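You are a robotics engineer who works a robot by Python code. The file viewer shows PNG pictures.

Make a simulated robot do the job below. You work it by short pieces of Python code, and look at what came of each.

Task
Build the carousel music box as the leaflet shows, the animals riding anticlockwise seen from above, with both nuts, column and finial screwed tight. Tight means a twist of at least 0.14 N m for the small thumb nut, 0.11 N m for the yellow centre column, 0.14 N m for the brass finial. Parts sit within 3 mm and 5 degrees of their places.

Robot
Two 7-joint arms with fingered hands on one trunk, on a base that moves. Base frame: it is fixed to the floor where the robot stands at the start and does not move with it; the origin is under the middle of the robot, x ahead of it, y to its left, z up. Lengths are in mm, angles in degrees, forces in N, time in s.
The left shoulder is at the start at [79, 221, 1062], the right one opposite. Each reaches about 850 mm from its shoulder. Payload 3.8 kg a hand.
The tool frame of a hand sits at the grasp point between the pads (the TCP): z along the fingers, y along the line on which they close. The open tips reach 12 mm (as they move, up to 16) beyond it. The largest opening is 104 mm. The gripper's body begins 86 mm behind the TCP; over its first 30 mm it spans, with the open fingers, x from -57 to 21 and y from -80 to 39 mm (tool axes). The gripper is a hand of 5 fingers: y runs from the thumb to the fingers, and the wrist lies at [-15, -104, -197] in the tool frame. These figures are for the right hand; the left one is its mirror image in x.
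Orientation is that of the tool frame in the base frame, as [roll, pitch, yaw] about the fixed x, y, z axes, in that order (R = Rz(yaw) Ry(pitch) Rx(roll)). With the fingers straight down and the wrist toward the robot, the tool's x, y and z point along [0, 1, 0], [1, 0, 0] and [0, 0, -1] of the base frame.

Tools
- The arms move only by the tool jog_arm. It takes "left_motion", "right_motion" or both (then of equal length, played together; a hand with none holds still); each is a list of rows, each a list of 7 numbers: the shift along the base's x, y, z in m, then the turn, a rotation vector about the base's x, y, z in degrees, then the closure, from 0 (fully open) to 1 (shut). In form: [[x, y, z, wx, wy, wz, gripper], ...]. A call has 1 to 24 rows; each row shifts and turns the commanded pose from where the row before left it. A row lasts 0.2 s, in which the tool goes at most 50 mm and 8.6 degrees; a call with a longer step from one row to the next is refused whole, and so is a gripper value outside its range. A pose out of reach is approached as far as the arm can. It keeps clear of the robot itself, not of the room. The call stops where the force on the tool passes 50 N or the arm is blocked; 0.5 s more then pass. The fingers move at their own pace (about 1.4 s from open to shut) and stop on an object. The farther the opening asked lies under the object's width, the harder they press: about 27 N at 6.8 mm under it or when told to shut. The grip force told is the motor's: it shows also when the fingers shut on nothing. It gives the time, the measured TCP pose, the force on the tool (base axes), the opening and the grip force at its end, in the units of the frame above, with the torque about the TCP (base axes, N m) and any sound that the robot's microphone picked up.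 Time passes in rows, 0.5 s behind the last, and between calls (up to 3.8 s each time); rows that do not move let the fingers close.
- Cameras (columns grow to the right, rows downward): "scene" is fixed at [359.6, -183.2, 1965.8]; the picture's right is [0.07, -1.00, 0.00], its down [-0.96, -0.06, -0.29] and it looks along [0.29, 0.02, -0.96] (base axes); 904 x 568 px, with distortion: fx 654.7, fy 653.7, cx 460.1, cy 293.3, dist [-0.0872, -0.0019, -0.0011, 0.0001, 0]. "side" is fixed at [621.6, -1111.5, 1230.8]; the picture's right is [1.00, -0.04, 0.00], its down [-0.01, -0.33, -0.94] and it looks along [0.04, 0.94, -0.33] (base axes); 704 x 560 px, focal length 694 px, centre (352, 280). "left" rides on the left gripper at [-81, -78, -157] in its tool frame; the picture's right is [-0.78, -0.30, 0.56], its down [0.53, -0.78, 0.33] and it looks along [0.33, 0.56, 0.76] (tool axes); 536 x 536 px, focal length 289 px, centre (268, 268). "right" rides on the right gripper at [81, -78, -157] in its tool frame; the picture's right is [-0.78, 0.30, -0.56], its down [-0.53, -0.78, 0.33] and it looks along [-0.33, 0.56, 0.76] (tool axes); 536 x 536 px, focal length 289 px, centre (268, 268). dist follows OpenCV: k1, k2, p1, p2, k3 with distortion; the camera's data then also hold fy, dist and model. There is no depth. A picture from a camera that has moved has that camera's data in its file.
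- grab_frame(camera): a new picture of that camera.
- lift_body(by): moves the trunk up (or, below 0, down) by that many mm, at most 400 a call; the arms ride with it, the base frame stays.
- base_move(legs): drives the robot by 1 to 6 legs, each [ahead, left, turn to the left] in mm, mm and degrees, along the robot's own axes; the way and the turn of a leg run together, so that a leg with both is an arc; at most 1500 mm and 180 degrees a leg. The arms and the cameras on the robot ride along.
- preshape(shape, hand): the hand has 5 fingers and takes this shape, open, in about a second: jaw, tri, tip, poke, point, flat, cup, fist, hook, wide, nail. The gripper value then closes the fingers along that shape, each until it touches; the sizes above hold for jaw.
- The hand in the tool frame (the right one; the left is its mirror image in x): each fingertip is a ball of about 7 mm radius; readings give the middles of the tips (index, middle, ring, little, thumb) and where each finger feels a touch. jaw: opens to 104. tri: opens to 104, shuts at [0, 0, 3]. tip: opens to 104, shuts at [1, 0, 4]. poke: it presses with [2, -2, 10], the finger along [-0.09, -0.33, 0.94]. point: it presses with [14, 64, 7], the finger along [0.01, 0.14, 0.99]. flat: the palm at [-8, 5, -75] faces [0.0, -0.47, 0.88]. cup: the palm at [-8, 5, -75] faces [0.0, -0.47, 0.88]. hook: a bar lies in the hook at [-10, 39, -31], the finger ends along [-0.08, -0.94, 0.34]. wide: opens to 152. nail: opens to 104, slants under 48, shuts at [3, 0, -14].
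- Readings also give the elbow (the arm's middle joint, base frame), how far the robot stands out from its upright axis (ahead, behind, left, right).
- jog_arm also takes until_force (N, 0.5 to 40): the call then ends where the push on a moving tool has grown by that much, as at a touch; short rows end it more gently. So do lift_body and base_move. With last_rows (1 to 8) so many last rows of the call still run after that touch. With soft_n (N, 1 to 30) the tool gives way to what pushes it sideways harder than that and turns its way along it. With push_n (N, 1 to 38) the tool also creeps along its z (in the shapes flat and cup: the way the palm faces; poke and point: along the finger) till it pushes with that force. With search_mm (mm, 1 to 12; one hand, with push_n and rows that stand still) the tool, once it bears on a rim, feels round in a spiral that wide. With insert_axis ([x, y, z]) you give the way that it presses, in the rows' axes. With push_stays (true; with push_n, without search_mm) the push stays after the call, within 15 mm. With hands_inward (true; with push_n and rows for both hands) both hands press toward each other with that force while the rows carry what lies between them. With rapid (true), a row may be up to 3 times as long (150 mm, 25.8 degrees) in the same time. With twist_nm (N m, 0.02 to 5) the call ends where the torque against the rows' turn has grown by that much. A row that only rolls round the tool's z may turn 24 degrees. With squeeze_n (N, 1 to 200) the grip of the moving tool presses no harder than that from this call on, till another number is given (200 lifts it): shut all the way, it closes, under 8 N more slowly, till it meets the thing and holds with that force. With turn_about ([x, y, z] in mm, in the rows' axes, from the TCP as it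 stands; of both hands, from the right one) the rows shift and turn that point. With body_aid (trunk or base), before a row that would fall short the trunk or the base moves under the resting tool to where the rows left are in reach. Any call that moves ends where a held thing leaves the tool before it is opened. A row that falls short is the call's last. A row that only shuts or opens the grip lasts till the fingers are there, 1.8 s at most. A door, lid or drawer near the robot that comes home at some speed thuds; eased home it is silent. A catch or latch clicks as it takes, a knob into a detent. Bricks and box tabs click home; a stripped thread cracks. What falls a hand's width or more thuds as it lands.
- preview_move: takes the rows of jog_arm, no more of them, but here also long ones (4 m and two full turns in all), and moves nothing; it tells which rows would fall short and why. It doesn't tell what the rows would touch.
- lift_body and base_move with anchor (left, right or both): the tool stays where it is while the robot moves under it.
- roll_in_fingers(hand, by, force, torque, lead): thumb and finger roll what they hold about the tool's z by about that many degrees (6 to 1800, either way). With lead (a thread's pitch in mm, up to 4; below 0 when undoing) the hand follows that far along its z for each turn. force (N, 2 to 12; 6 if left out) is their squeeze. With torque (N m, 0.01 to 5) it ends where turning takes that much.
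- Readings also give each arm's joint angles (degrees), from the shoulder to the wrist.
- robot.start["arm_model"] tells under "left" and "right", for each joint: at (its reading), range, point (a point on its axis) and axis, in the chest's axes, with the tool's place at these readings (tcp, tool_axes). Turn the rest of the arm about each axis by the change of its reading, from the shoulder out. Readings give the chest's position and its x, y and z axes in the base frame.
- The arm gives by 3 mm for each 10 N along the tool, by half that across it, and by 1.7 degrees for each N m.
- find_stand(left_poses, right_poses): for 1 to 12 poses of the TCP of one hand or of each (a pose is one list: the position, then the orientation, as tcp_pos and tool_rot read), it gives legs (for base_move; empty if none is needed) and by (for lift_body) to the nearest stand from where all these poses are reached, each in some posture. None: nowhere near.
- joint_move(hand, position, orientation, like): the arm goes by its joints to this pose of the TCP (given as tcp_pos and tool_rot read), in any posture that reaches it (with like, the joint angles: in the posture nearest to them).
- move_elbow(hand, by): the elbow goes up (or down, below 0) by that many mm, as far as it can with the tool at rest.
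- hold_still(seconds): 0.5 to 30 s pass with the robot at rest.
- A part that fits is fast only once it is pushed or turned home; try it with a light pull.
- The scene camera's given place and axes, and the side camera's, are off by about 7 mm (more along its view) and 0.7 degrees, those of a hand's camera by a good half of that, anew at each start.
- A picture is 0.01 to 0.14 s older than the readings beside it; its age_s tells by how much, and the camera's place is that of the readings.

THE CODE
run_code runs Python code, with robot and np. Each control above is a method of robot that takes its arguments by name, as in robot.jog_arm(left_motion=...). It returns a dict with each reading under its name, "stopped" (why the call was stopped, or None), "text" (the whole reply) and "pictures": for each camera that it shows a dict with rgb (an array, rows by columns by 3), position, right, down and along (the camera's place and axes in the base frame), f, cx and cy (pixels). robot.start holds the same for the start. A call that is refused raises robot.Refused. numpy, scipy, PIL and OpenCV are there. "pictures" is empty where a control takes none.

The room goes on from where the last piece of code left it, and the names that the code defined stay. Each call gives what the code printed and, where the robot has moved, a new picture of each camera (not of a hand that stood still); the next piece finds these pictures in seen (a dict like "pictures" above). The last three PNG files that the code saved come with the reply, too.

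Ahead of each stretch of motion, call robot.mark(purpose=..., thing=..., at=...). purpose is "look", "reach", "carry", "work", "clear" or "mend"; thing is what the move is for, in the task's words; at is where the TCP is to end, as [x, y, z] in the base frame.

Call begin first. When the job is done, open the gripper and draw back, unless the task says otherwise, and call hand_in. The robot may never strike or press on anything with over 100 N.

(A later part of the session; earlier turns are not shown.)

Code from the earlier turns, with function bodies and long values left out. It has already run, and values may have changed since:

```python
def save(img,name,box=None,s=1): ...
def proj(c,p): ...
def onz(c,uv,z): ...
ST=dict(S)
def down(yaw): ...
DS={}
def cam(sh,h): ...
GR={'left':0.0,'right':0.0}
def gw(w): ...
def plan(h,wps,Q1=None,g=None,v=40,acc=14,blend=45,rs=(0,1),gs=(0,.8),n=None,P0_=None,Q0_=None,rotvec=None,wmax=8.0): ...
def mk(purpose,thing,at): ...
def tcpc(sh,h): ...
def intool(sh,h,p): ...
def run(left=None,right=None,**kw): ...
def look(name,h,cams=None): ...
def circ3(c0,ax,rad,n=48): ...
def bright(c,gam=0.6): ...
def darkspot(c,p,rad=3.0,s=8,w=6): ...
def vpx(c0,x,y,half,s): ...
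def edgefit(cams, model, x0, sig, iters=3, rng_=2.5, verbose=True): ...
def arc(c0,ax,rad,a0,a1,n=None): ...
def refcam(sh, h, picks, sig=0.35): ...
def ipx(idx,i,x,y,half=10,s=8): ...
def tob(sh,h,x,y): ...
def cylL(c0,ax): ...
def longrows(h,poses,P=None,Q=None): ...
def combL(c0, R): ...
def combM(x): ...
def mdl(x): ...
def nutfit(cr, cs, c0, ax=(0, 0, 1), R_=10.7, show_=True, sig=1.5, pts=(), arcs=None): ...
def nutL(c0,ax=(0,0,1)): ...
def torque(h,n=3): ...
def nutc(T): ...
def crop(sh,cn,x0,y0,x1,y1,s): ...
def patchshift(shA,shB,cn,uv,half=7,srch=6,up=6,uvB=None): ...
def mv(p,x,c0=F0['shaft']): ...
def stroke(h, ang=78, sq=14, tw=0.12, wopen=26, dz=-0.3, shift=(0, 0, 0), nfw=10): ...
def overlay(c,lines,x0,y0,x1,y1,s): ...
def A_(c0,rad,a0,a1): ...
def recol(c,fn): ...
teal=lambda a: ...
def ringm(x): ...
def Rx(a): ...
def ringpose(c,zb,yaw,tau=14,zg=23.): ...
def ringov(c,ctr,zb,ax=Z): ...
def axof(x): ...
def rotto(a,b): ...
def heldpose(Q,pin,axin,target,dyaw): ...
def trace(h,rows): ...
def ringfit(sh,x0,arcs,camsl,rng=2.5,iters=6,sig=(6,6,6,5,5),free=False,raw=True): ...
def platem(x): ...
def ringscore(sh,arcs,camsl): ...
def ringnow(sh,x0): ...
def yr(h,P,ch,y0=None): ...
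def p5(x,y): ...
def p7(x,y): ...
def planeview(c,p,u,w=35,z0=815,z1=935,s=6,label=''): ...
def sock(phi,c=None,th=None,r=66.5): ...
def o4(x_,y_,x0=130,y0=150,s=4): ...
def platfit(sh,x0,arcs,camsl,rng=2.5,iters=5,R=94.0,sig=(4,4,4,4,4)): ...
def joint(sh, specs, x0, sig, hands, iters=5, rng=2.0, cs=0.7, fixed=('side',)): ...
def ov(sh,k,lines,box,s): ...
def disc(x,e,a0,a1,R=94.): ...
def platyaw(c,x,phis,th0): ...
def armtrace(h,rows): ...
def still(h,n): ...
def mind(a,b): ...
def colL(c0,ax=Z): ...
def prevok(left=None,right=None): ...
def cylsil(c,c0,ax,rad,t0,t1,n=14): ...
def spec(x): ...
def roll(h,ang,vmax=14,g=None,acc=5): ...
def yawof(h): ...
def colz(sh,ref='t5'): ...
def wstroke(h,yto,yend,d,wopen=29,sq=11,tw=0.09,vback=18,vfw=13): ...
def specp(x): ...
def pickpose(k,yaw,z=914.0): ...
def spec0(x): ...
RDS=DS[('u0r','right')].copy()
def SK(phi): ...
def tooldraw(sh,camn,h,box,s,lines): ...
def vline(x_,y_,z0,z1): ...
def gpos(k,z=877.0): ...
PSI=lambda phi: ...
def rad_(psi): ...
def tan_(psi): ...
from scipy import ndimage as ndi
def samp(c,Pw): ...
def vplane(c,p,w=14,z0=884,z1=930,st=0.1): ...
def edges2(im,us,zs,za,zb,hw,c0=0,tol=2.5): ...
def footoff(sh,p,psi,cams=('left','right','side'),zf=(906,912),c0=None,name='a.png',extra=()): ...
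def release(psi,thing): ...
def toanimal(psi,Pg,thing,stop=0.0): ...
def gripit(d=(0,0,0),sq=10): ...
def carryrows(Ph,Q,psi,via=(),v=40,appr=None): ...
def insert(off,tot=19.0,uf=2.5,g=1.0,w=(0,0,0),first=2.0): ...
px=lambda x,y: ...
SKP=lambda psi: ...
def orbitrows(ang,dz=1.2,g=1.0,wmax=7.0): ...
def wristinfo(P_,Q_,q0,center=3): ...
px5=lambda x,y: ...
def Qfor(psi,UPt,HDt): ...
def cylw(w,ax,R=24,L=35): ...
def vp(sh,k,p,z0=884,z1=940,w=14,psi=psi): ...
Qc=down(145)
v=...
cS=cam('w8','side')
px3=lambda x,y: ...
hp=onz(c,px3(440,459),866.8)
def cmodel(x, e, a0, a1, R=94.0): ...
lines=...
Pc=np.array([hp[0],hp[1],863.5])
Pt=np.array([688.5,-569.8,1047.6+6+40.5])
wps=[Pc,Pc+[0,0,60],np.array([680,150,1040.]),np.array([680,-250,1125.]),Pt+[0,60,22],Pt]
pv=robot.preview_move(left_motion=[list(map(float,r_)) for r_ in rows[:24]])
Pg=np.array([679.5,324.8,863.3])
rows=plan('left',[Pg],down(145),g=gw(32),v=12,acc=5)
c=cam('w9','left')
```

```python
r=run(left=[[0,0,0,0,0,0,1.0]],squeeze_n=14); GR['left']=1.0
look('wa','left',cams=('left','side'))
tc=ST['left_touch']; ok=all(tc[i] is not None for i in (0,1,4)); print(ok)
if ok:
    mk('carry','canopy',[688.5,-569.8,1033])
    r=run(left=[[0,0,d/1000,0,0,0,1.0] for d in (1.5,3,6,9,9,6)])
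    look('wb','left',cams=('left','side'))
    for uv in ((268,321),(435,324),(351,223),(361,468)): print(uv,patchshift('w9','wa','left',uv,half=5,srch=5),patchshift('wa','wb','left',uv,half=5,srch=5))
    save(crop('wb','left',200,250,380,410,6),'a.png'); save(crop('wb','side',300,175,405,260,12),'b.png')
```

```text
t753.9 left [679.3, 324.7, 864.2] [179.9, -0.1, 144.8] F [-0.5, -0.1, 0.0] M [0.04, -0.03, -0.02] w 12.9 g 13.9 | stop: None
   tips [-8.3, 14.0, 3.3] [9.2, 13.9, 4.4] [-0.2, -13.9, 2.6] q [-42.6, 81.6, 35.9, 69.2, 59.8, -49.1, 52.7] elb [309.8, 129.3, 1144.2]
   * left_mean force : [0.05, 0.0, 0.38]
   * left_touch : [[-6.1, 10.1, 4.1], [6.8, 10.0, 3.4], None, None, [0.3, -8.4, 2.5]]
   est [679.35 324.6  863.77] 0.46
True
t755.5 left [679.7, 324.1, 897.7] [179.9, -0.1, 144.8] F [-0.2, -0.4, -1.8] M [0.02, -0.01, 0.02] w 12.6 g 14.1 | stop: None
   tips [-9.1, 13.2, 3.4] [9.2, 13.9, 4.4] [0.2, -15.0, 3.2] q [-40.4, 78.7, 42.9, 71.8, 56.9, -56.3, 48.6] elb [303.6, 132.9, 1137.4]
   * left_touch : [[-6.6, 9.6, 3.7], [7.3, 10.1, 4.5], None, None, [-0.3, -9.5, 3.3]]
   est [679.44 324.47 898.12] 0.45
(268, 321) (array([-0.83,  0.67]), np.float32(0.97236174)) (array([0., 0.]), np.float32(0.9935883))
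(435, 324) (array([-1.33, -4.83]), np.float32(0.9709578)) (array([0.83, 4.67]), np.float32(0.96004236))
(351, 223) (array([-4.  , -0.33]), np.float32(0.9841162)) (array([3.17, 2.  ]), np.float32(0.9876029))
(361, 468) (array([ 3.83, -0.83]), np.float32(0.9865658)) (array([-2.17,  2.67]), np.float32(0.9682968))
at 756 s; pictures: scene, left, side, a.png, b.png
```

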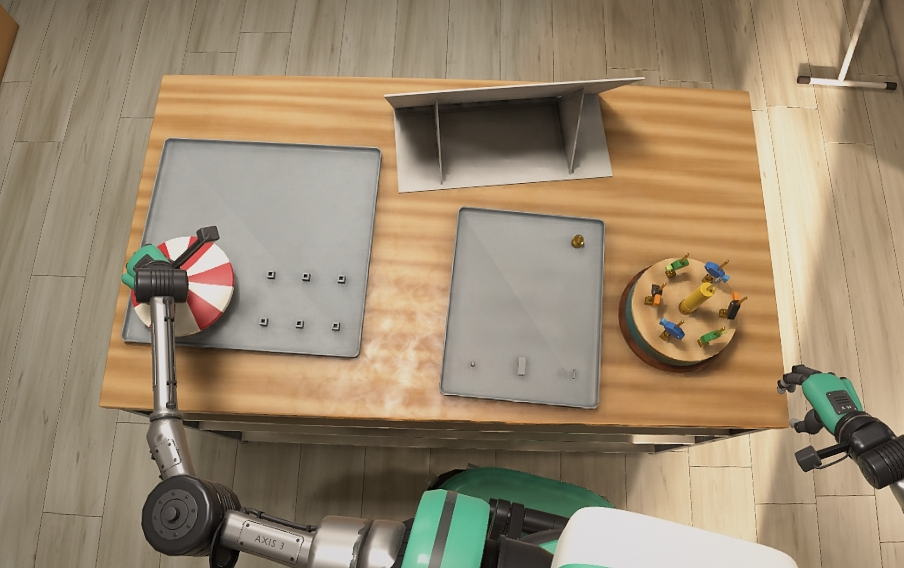

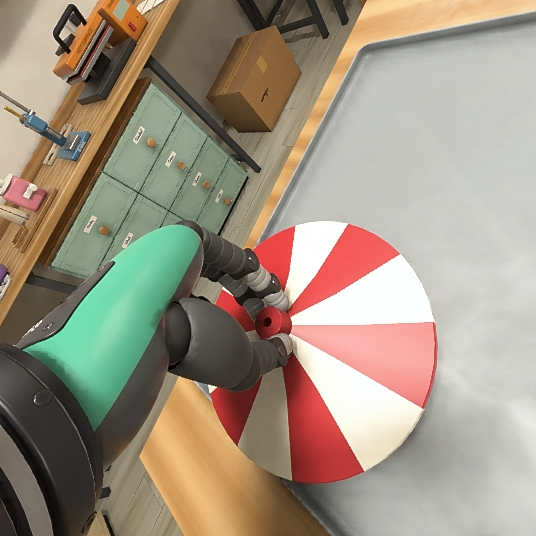

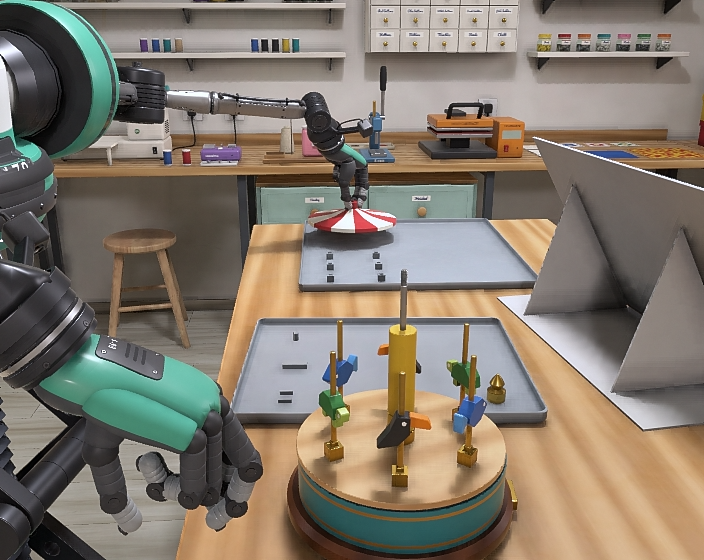

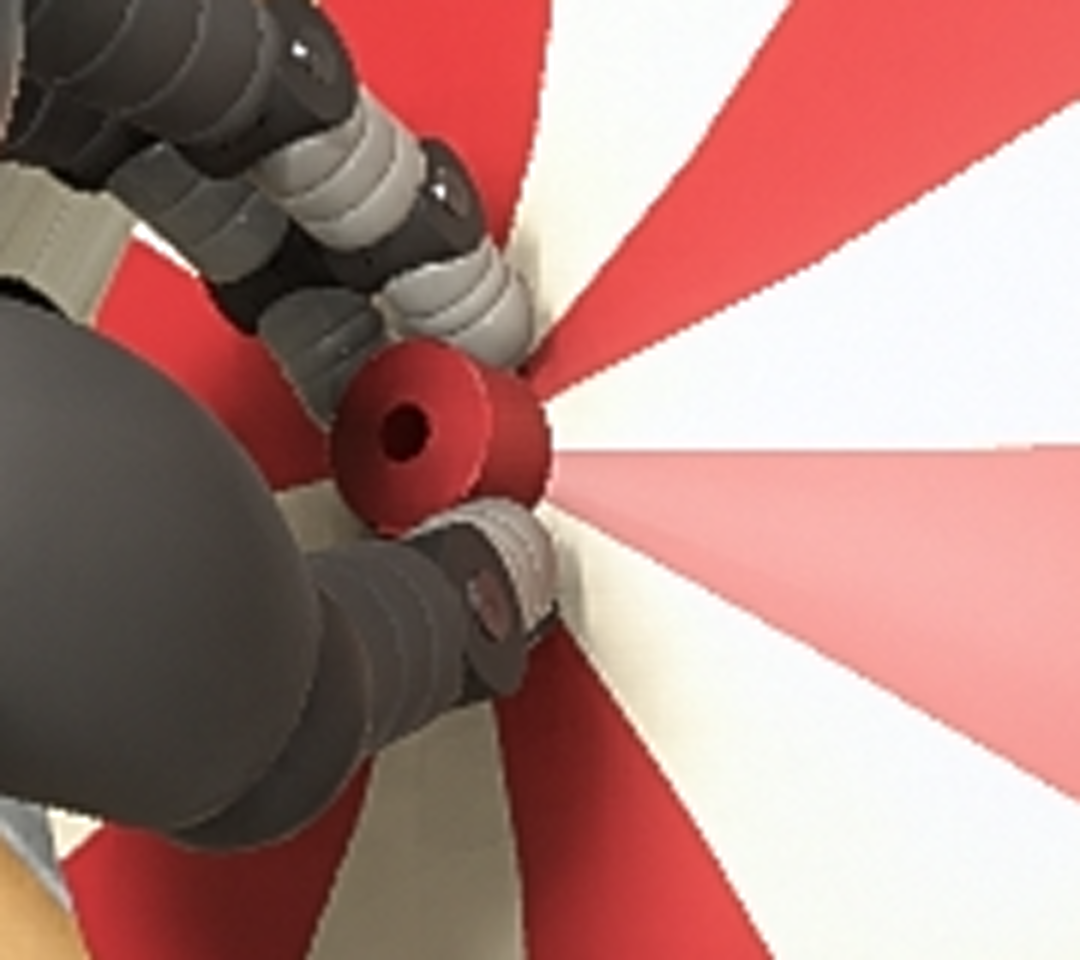

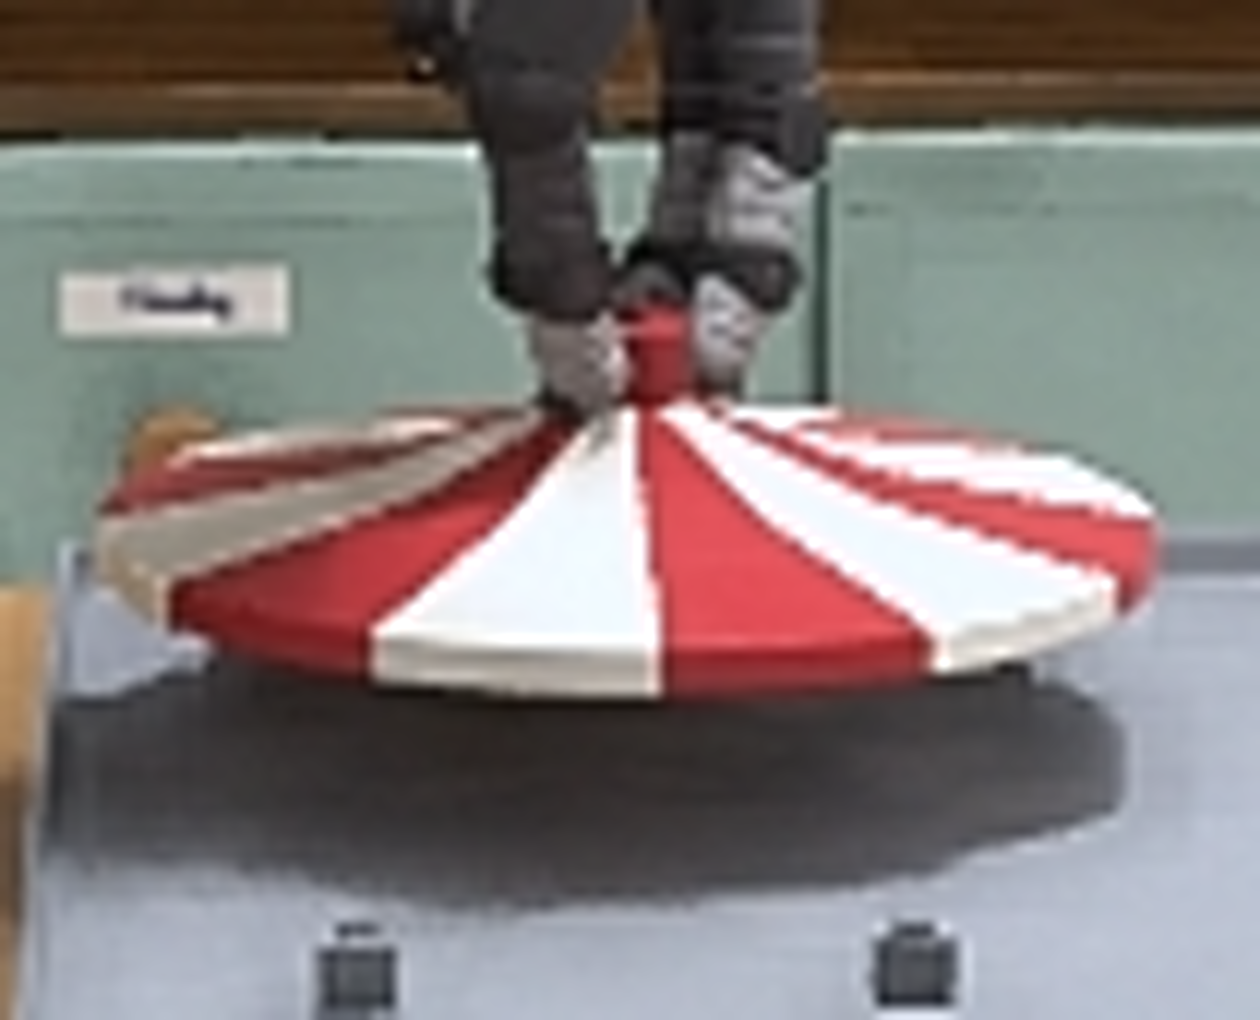

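```python
from scipy.optimize import least_squares
def sampuv(c,uv):
    im=c.setdefault('_f',c['rgb'].astype(np.float32)); uv=np.asarray(uv)
    return np.stack([ndi.map_coordinates(im[...,k],[uv[...,1],uv[...,0]],order=1,mode='nearest') for k in range(3)],-1)
def efit(curves,x0,sig,rngs=(4,2.5,1.5,1.2),thr=12,verbose=True):
    # curves(x)-> list of (cam dict, polyline Nx3)
    x=np.array(x0,float); x0=x.copy(); sig=np.array(sig,float)
    for rg in rngs:
        obs=[]
        for c,L in curves(x):
            uv=np.array(proj(c,L)); t=np.gradient(uv,axis=0); t/=np.linalg.norm(t,axis=1)[:,None]+1e-9; n=np.c_[-t[:,1],t[:,0]]
            s=np.arange(-rg-1,rg+1.01,0.1); pr=0
            for o in (-0.7,0,0.7): pr=pr+sampuv(c,uv[:,None]+s[None,:,None]*n[:,None]+o*t[:,None])/3
            g=np.linalg.norm(ndi.gaussian_filter1d(pr,5,axis=1,order=1),axis=2)*10
            g[:,abs(s)>rg]=0; i=g.argmax(1); H,W=c['rgb'].shape[:2]
            ok=(g.max(1)>thr)&(abs(s[i])<rg-0.05)&(uv[:,0]>2)&(uv[:,1]>2)&(uv[:,0]<W-3)&(uv[:,1]<H-3)
            obs.append((uv+s[i][:,None]*n,n,ok))
        def res(x_,sep=False):
            r=[((np.array(proj(c,L))-o[0])*o[1]).sum(1)[o[2]] for (c,L),o in zip(curves(x_),obs)]
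            return r if sep else np.concatenate(r+[(x_-x0)/sig*0.3])
        so=least_squares(res,x,loss='cauchy',f_scale=0.3); x=so.x
    if verbose: print(' '.join('%d:%.2f/%.2f'%(len(r),np.median(r),np.median(abs(r))) for r in res(x,True) if len(r)), '| sd',np.round(np.sqrt(np.diag(np.linalg.inv(so.jac.T@so.jac)))*0.3,2))
    return x
def ring(c0,ax,R,a0,a1,n=None):
    n=n or max(6,int(abs(a1-a0)/2)); a=np.radians(np.linspace(a0,a1,n)); M=rotto(np.array([0,0,1.]),ax)
    return np.array(c0)+(M@np.c_[R*np.cos(a),R*np.sin(a),0*a].T).T
def sil(c,c0,ax,R,t0,t1,n=16):
    out=[]
    for s in (-1,1):
        t=np.linspace(t0,t1,n); Pm=np.array(c0)+t[:,None]*ax; d=Pm-c['position']; u=np.cross(d,ax); u/=np.linalg.norm(u,axis=1)[:,None]
        out.append((c,Pm+s*R*u))
    return out
cS=cam('v0','side'); cC=cam('v0','scene')
def colc(x,cS=cS,cC=cC):
    ax=axof([0,0,0,x[2],x[3]]); c0=np.array([x[0],x[1],1047.6])
    return sil(cS,c0,ax,x[4],-135,-62,30)+sil(cS,c0,ax,x[5],-45,-2,20)+sil(cC,c0,ax,x[4],-135,-60,20)+sil(cC,c0,ax,x[5],-22,-2,8)+[(cC,ring(c0+ax*x[6],ax,x[4],-130,30,20)),(cS,ring(c0+ax*x[6],ax,x[4],20,60,6)),(cS,ring(c0+ax*x[6],ax,x[4],110,150,6)),(cS,ring(c0+ax*x[6],ax,x[4],200,330,14))]
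xc=efit(colc,[688.2,-569.7,0,0,11.5,3,-55],[3,3,1,1,1,.5,2],rngs=(2,1.5,1.2)); print(np.round(xc,2))
Ls=colc(xc); tp=np.array([xc[0],xc[1],1047.6])
o1=overlay(cS,[L for c_,L in Ls if c_ is cS]+[circ3(tp,[0,0,1],3)],370,260,440,350,10); o2=overlay(cC,[L for c_,L in Ls if c_ is cC]+[circ3(tp,[0,0,1],3)],675,268,725,318,18)
save(np.hstack([o1,o2]),'a.png')
print(patchshift('v0','wb','side',(404,275),half=8,srch=3),patchshift('v0','wb','scene',(706,290),half=5,srch=3))
```

```text
30:0.00/0.10 30:0.00/0.10 20:0.04/0.11 19:-0.00/0.30 20:-0.39/0.44 18:0.56/0.56 6:-0.08/0.18 8:0.51/0.51 15:-1.02/1.02 6:-0.25/0.25 6:-0.25/0.25 14:-0.12/0.17 | sd [0.08 0.33 0.05 0.22 0.04 0.06 0.14]
[ 687.89 -567.97   -0.06    0.72   11.8     2.72  -53.28]
Traceback (most recent call last):
  File "code236", line 42, in <module>
    print(patchshift('v0','wb','side',(404,275),half=8,srch=3),patchshift('v0','wb','scene',(706,290),half=5,srch=3))
                                                               ~~~~~~~~~~^^^^^^^^^^^^^^^^^^^^^^^^^^^^^^^^^^^^^^^^^^^
  File "code102", line 2, in patchshift
    A=SHOTS[shA][cn]['rgb'].astype(np.float32); B=SHOTS[shB][cn]['rgb'].astype(np.float32)
                                                  ~~~~~~~~~~^^^^
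KeyError: 'scene'
at 756 s; pictures: a.png
```

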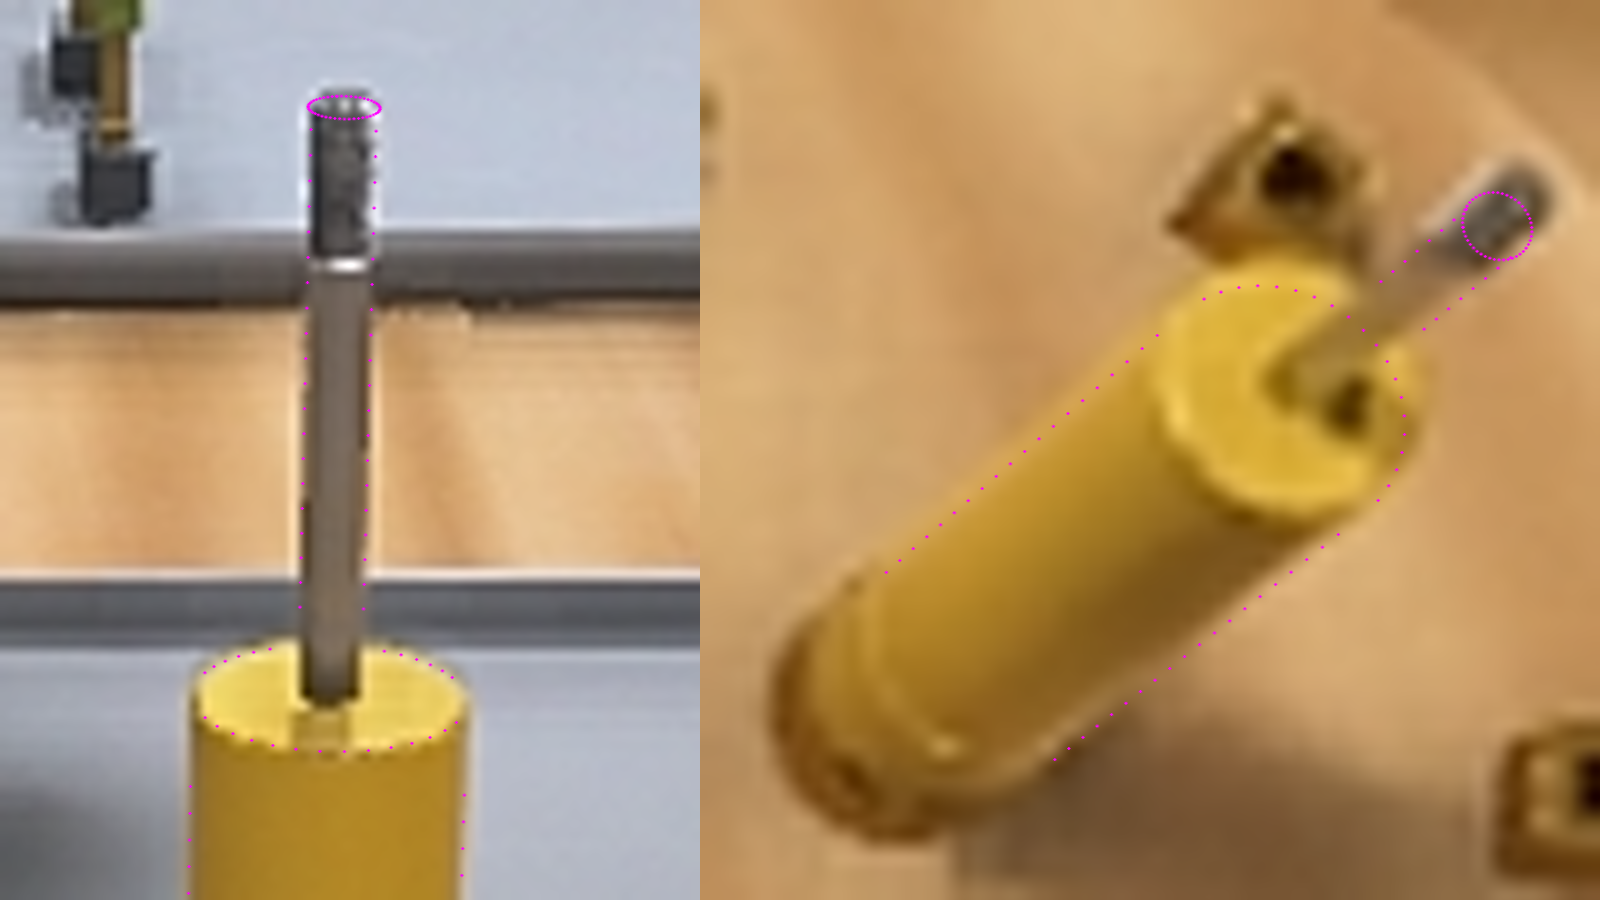

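```python
def shifted(c,du=0,dv=0,dp=(0,0,0)):
    c2=dict(c); c2['cx']=c['cx']+du; c2['cy']=c['cy']+dv; c2['position']=np.array(c['position'])+np.array(dp); return c2
cS=cam('v0','side'); cC=cam('v0','scene'); sampuv(cC,np.zeros((1,2))); sampuv(cS,np.zeros((1,2)))
def colc2(x):
    ax=np.array([0,0,1.]); c0=np.array([x[0],-569.75,x[1]]); C=shifted(cC,x[2],x[3])
    return sil(cS,c0,ax,x[4],-135,-62,30)+sil(cS,c0,ax,x[5],-45,-2,20)+sil(C,c0,ax,x[4],-135,-60,20)+sil(C,c0,ax,x[5],-16,-2,8)+[(C,ring(c0+ax*x[6],ax,x[4],-10,60,10)),(C,ring(c0+ax*x[6],ax,x[4],60,220,20)),(C,ring(c0,ax,x[5]-0.3,-120,20,10)),(cS,ring(c0+ax*x[6],ax,x[4],20,60,6)),(cS,ring(c0+ax*x[6],ax,x[4],110,150,6)),(cS,ring(c0+ax*x[6],ax,x[4],200,330,14)),(cS,ring(c0,ax,x[5]-0.4,50,130,6))]
xc=efit(colc2,[687.95,1048.8,0.7,-1.4,11.8,2.75,-54],[1,1,2,2,1,.5,2],rngs=(1.5,1.2,1.0)); print(np.round(xc,2))
Ls=colc2(xc); C=shifted(cC,xc[2],xc[3]); ROD=np.array([xc[0],-569.75,xc[1]]); SCO=xc[2:4].copy()
o1=overlay(cS,[L for c_,L in Ls if c_ is cS],370,260,440,350,10); o2=overlay(C,[L for c_,L in Ls if c_ is not cS],675,268,725,318,18)
save(np.hstack([o1,o2]),'a.png')
print(patchshift('v0','wb','side',(404,275),half=8,srch=3),patchshift('v0','w8','scene',(700,297),half=5,srch=3))
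def canL(c,yaw):
    def f(x):
        ax=axof(x); b=np.array(x[:3]); y0=yaw
        return [(c,ring(b+ax*7.3,ax,94,y0-95,y0-175+360-360,30)) ,(c,ring(b+ax*7.3,ax,94,y0-175,y0-210,16)),(c,ring(b+ax*7.3,ax,94,y0-210,y0-262,26)),(c,ring(b+ax*7.3,ax,94,y0-262,y0-335,36)),(c,ring(b+ax*43.8,ax,3.2,0,350,20)),(c,ring(b+ax*43.8,ax,10.4,y0-20,y0+30,10)),(c,ring(b+ax*43.8,ax,10.4,y0+190,y0+270,14))]
    return f
res={}
for sh,z in (('w9',823),('wb',857.4)):
    c=cam(sh,'left'); x=efit(canL(c,145),[679.8,325.2,z,0,0],[3,3,3,3,3],rngs=(4,2.5,1.5,1.2)); P_,Q_=tcpc(sh,'left')
    res[sh]=(Q_.T@(x[:3]-P_),Q_.T@axof(x)); print(sh,np.round(x,2),np.round(res[sh][0],2),np.round(np.degrees(res[sh][1][:2]),2))
save(overlay(c,[L for _,L in canL(c,145)(x)],190,200,450,500,4),'b.png')
```

```text
30:-0.09/0.19 30:-0.05/0.10 20:0.15/0.15 19:0.11/0.19 20:-0.89/0.89 19:0.01/0.11 8:-0.24/0.24 8:0.11/0.11 10:-0.20/0.20 20:-0.01/0.25 10:0.11/0.11 6:-0.09/0.21 6:-0.05/0.25 14:-0.11/0.11 6:0.01/0.02 | sd [0.04 0.12 0.09 0.08 0.04 0.06 0.15]
[ 687.85 1049.01    0.13   -1.29   11.82    2.72  -54.14]
(array([0., 0.]), np.float32(0.9958054)) (array([0., 0.]), np.float32(0.99456614))
30:-0.05/0.20 16:0.11/0.20 18:-0.00/0.20 36:-0.01/0.10 20:-0.05/0.10 7:-0.08/0.08 14:-0.26/0.29 | sd [0.04 0.04 0.08 0.06 0.11]
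w9 [679.86 325.62 823.14   0.06  -0.03] [ 0.12  1.11 40.63] [0.01 0.03]
30:-0.07/0.22 16:0.06/0.20 17:0.07/0.46 36:-0.00/0.11 20:-0.02/0.08 10:-0.13/0.23 14:-0.86/0.86 | sd [0.04 0.05 0.09 0.06 0.12]
wb [678.7  324.35 858.22   0.83   0.82] [ 0.6  -0.15 39.99] [-0.22  1.  ]
at 756 s; pictures: a.png, b.png
```

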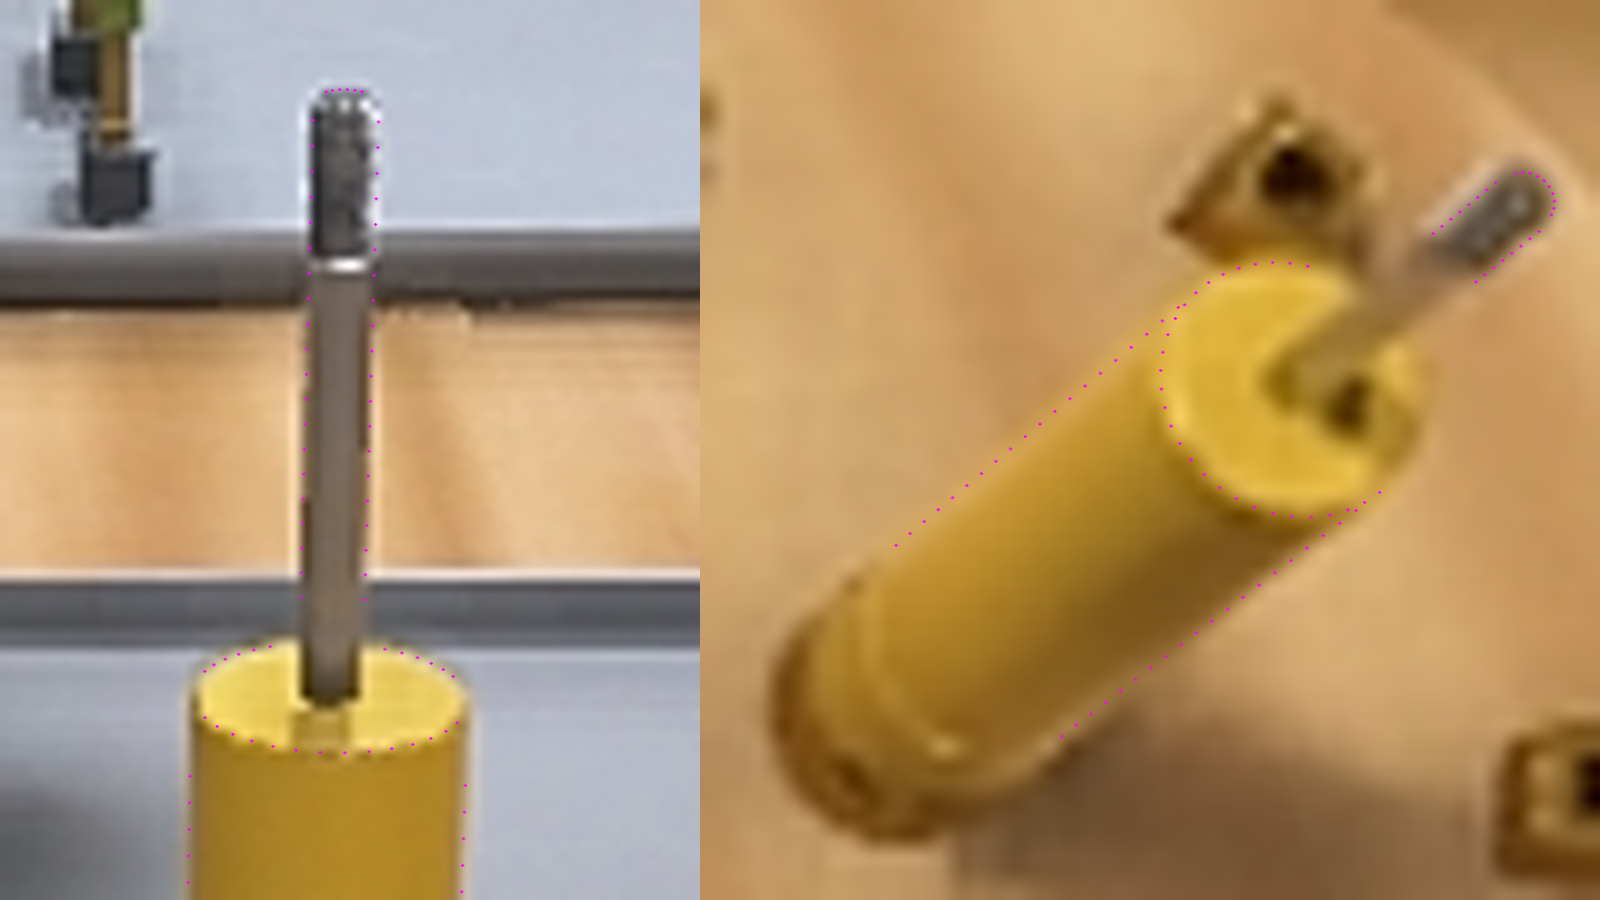

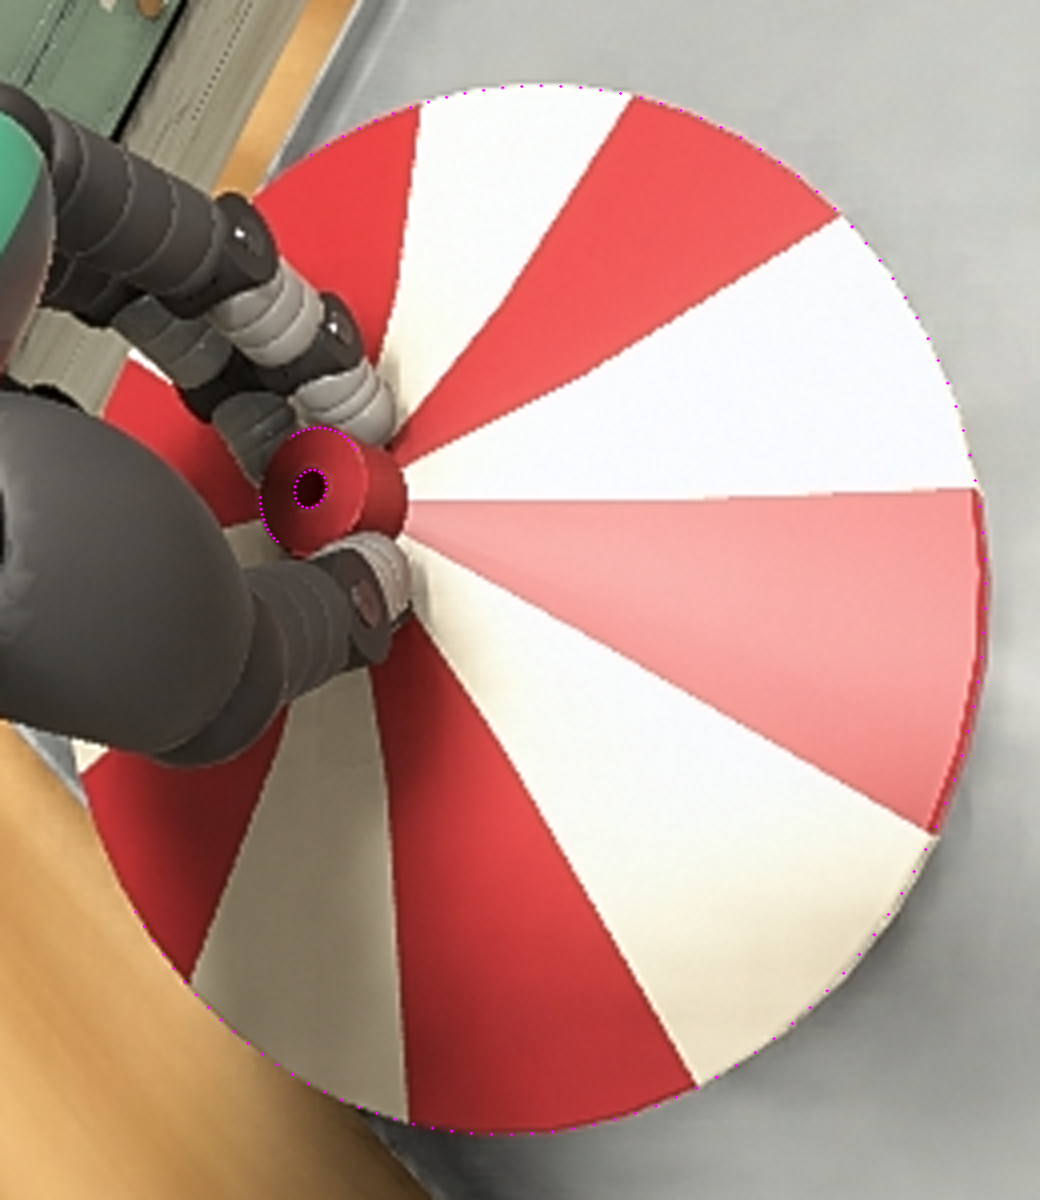

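```python
Bt,At=res['wb']
Q0=down(49.9); Qt=rotto(Q0@At,np.array([0,0,1.]))@Q0
Pt=np.array([688.3,-569.8,1049+7.0])-Qt@Bt
wps=[np.array([679,250,975.]),np.array([680,-250,1112.]),Pt+[0,90,22],Pt+[0,8,10],Pt]
for v in (42,44,46,48):
    rows=plan('left',wps,Qt,v=v,acc=8,rs=(0.08,0.85))
    if len(rows)<=24: break
print(v,len(rows),Pt); print(np.round([t[0] for t in trace('left',rows)]).tolist())
assert len(rows)<=24 and prevok(left=rows)
r=run(left=rows)
look('wc','left',cams=('left','right','side','scene')); DS[('wc','right')]=RDS.copy()
save(crop('wc','side',260,190,550,380,6),'a.png'); save(crop('wc','scene',630,190,810,370,6),'b.png')
```

```text
48 25 [ 687.6  -569.79 1095.99]
[[679.0, 319.0, 904.0], [679.0, 308.0, 915.0], [679.0, 291.0, 932.0], [679.0, 269.0, 954.0], [679.0, 236.0, 976.0], [679.0, 191.0, 991.0], [679.0, 145.0, 1004.0], [679.0, 100.0, 1016.0], [679.0, 54.0, 1029.0], [679.0, 9.0, 1041.0], [680.0, -37.0, 1054.0], [680.0, -83.0, 1066.0], [680.0, -128.0, 1079.0], [680.0, -174.0, 1091.0], [680.0, -220.0, 1103.0], [681.0, -266.0, 1111.0], [682.0, -314.0, 1114.0], [684.0, -361.0, 1115.0], [685.0, -408.0, 1116.0], [687.0, -456.0, 1117.0], [687.0, -495.0, 1115.0], [688.0, -526.0, 1111.0], [688.0, -550.0, 1107.0], [688.0, -564.0, 1102.0], [688.0, -570.0, 1096.0]]
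Traceback (most recent call last):
  File "code238", line 10, in <module>
    assert len(rows)<=24 and prevok(left=rows)
           ^^^^^^^^^^^^^^^^^^^^^^^^^^^^^^^^^^^
AssertionError
at 756 s; pictures: none, as the robot has not moved
```

```python
wps=[np.array([679,230,975.]),np.array([680,-280,1108.]),Pt+[0,90,20],Pt+[0,8,9],Pt]
for v,a in ((48,9),(49,10),(49,12)):
    rows=plan('left',wps,Qt,v=v,acc=a,rs=(0.05,0.88))
    if len(rows)<=24: break
print(v,a,len(rows),Pt)
assert len(rows)<=24 and prevok(left=rows)
r=run(left=rows)
look('wc','left',cams=('left','right','side','scene')); DS[('wc','right')]=RDS.copy()
save(crop('wc','side',260,190,550,380,6),'a.png'); save(crop('wc','scene',630,190,810,370,6),'b.png')
```

```text
48 9 24 [ 687.6  -569.79 1095.99]
t762.1 left [688.0, -571.3, 1097.0] [179.5, 0.3, 49.9] F [-0.3, 0.2, -0.8] M [0.01, -0.01, -0.02] w 11.8 g 14.3 | stop: None
   tips [-8.0, 13.0, 3.7] [9.2, 13.9, 4.4] [0.2, -15.0, 3.2] q [86.7, 5.9, -58.9, 85.1, 51.8, -89.1, 36.9] elb [553.3, -206.2, 1142.9]
   * left_touch : [[-5.5, 10.6, 4.0], [6.9, 9.6, 4.1], None, None, [-0.4, -10.3, 3.0]]
   est [ 687.98 -571.22 1096.95] 0.87
at 762 s; pictures: scene, left, side, a.png, b.png
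```

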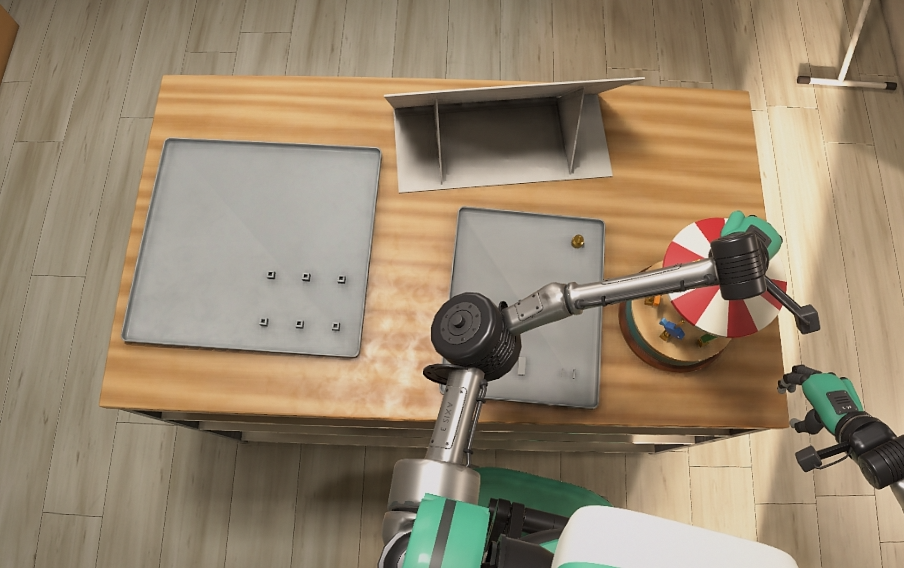

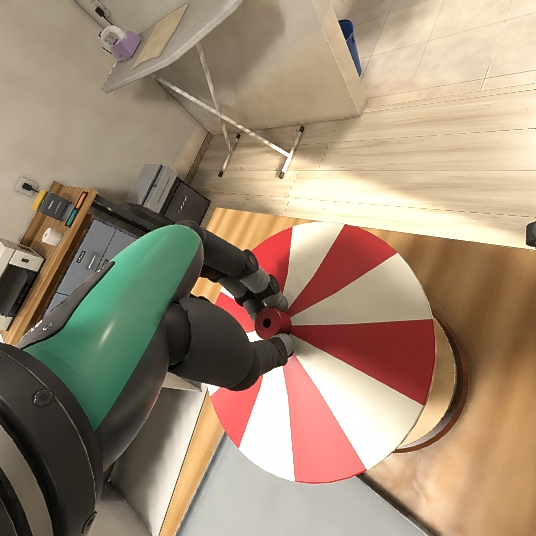

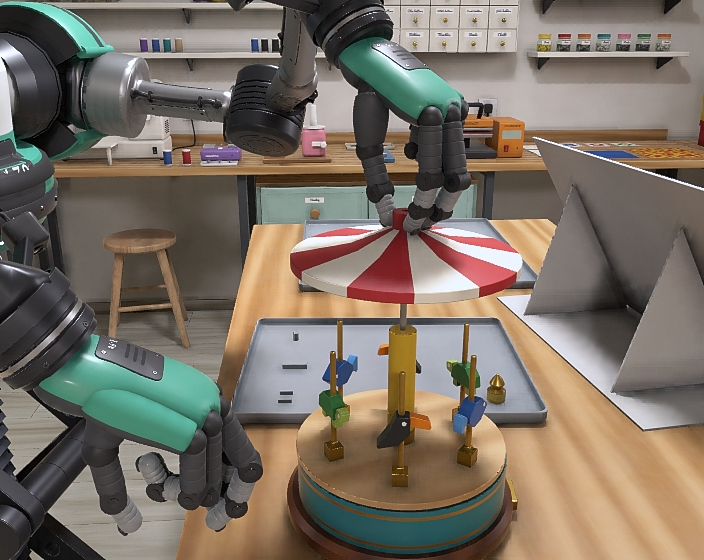

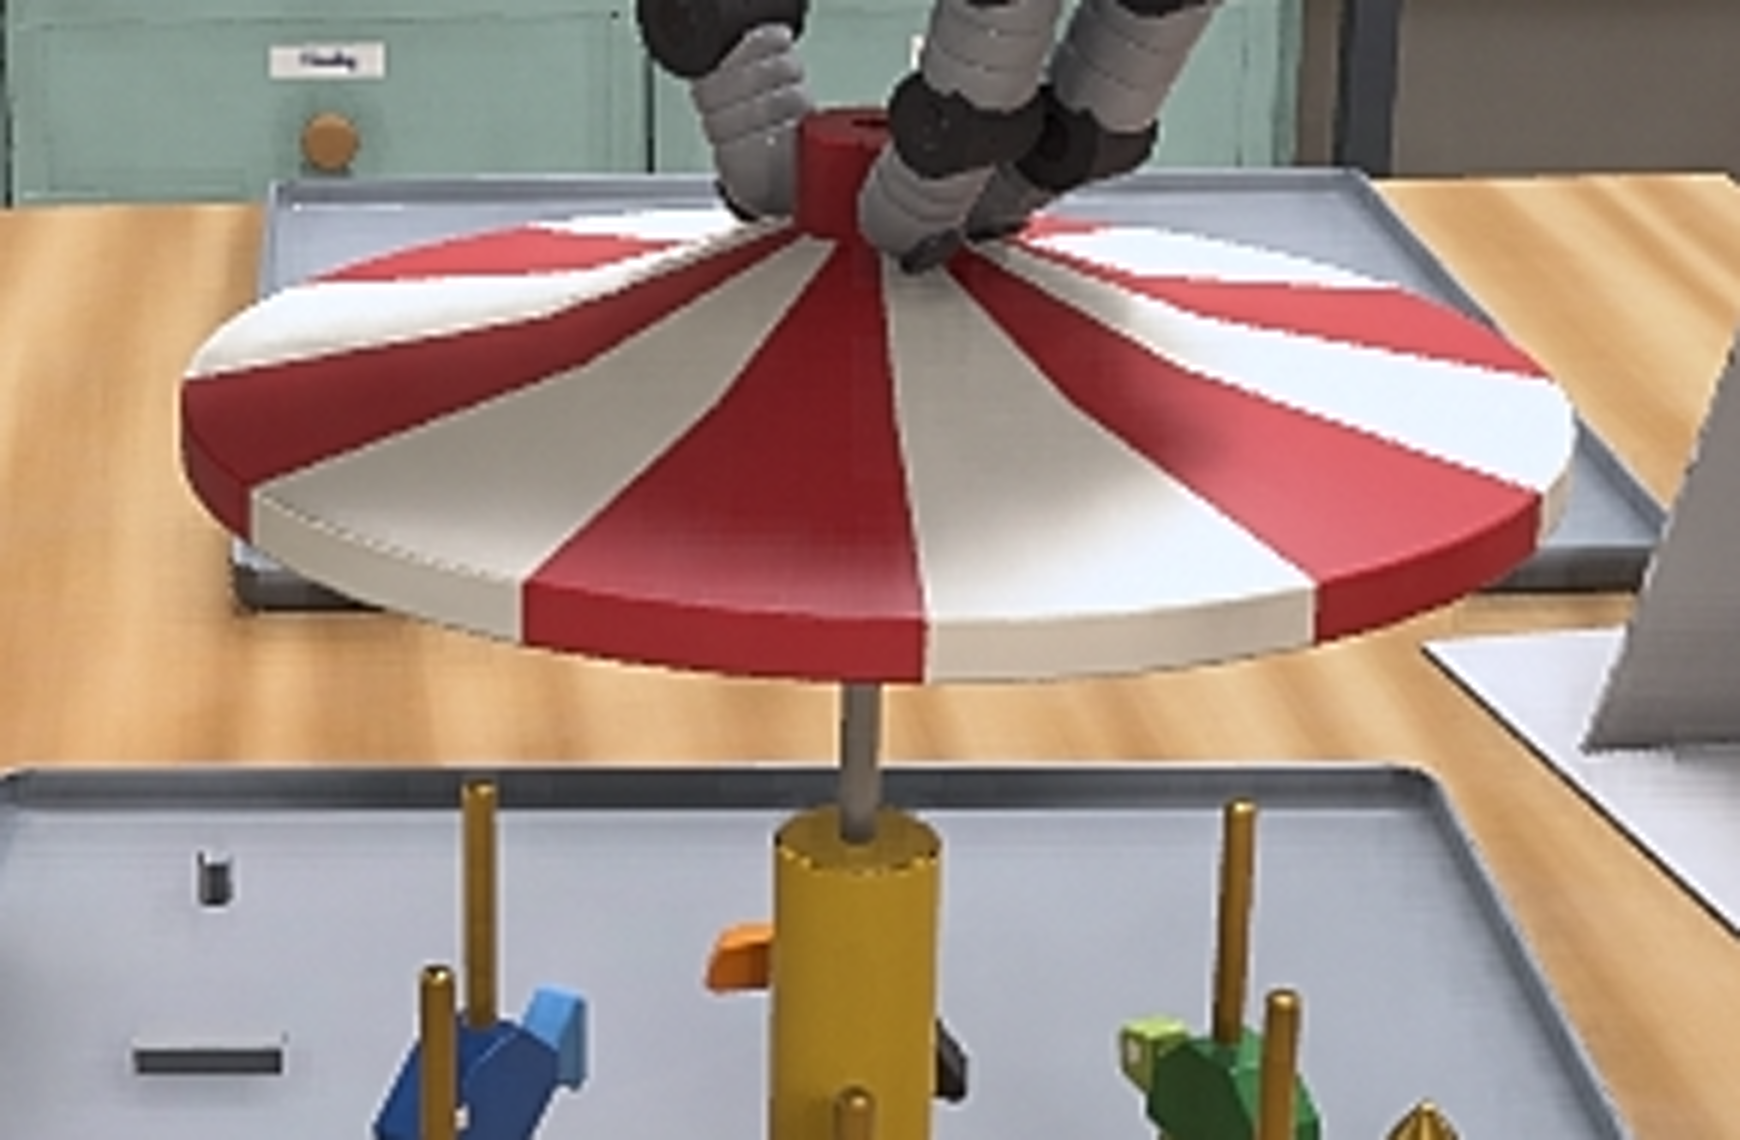

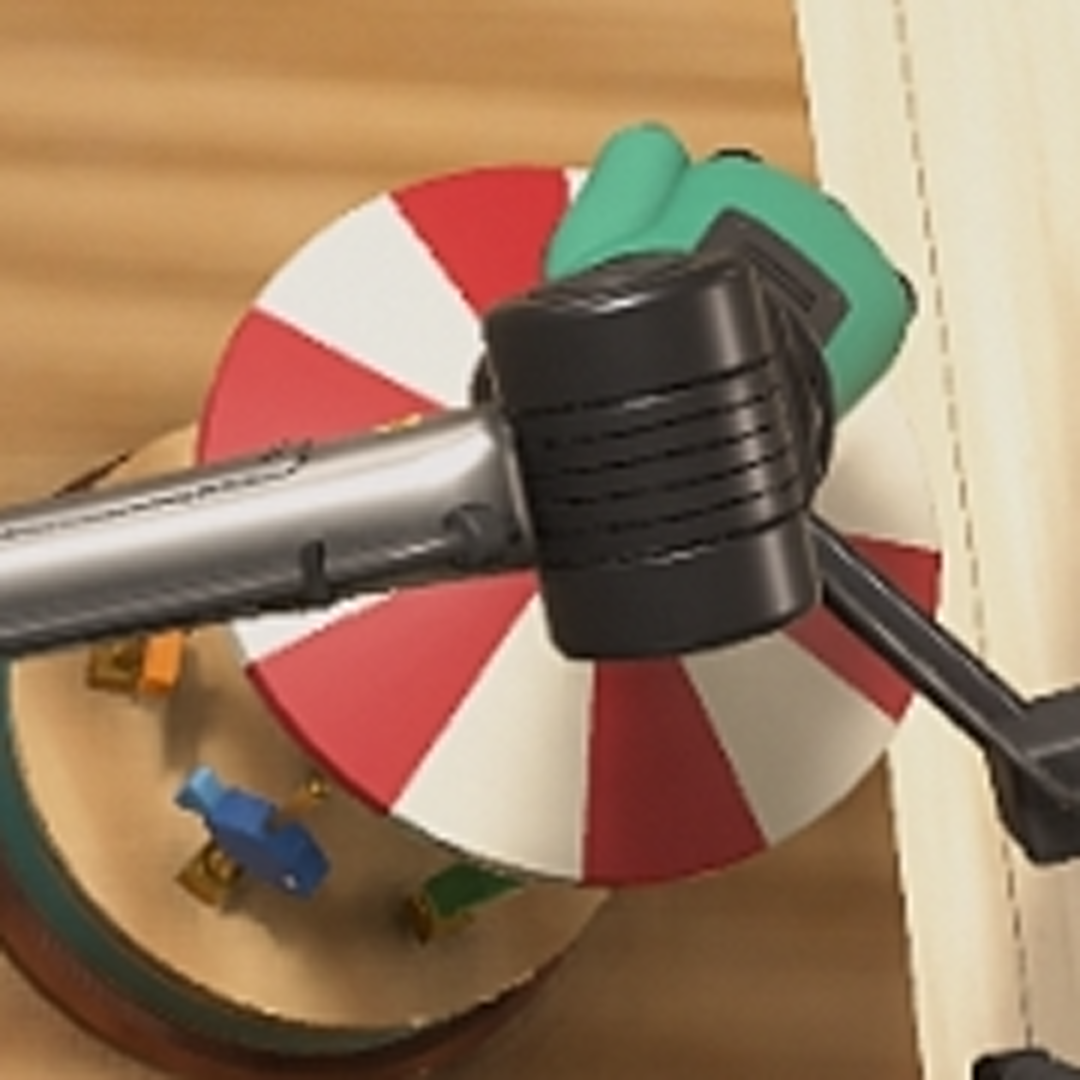

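```python
def canfit(sh,x0,show=True):
    cS=cam(sh,'side'); cC=cam(sh,'scene'); cL=cam(sh,'left')
    for c_ in (cS,cC,cL): sampuv(c_,np.zeros((1,2)))
    C=shifted(cC,*SCO)
    def cur(x):
        ax=axof(x); b=np.array(x[:3]); R=x[5]; e=x[6]; L=shifted(cL,dp=x[7:10])
        o=[(cS,ring(b,ax,R,185,345,60)),(cS,ring(b+ax*e,ax,R,180,350,60)),(cS,ring(b+ax*e,ax,R,-8,50,24)),(cS,ring(b+ax*e,ax,R,118,172,24))]
        o+=[(C,ring(b+ax*e,ax,R,-2,78,40)),(C,ring(b,ax,R,110,175,30)),(C,ring(b+ax*e,ax,R,180,238,30)),(C,ring(b+ax*e,ax,R,252,268,8))]
        o+=[(L,Lx) for _,Lx in canL(L,50)(x[:5])]
        return o
    x=efit(cur,list(x0)+[94,7.3,0,0,0],[3,3,3,2,2,0.4,0.5,2,2,2],rngs=(3.5,2,1.3,1.0))
    print('canopy',np.round(x,2),'offset',np.round(x[:3]-ROD,2))
    if show:
        Ls=cur(x); save(overlay(cS,[l for c_,l in Ls if c_ is cS],280,200,535,345,7),'a.png'); save(overlay(C,[l for c_,l in Ls if c_ is C],650,205,800,355,7),'b.png')
    return x
xk=canfit('wc',[688.8,-571,1057,0,0])
# the two fixed cameras alone
cS=cam('wc','side'); sampuv(cS,np.zeros((1,2)))
f=lambda x:[(cS,ring(np.array(x[:3]),axof(x),94,185,345,60)),(cS,ring(np.array(x[:3])+axof(x)*x[5],axof(x),94,180,350,60)),(cS,ring(np.array(x[:3])+axof(x)*x[5],axof(x),94,-8,50,24)),(cS,ring(np.array(x[:3])+axof(x)*x[5],axof(x),94,118,172,24))]
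print('side only',np.round(efit(f,list(xk[:5])+[7.3],[3,3,3,2,2,1],rngs=(1.5,1.0)),2))
```

```text
57:0.02/0.16 56:-0.00/0.21 22:0.08/0.19 23:0.12/0.12 37:-0.08/0.16 6:0.42/0.63 30:-0.03/0.20 7:-0.94/0.94 28:-0.09/0.10 13:0.03/0.12 24:-0.15/0.16 36:0.12/0.21 20:-0.03/0.11 10:0.26/0.26 14:-0.28/0.40 | sd [0.05 0.12 0.08 0.03 0.04 0.05 0.08 0.06 0.13 0.11]
canopy [ 687.77 -570.41 1055.39    0.09    0.11   94.37    8.01   -0.92    0.36   -0.16] offset [-0.08 -0.66  6.38]
57:0.04/0.22 56:-0.03/0.18 23:-0.02/0.20 23:0.04/0.07 | sd [0.07 0.36 0.15 0.04 0.04 0.08]
side only [ 687.49 -572.53 1056.01    0.11    0.17    8.01]
at 762 s; pictures: a.png, b.png
```

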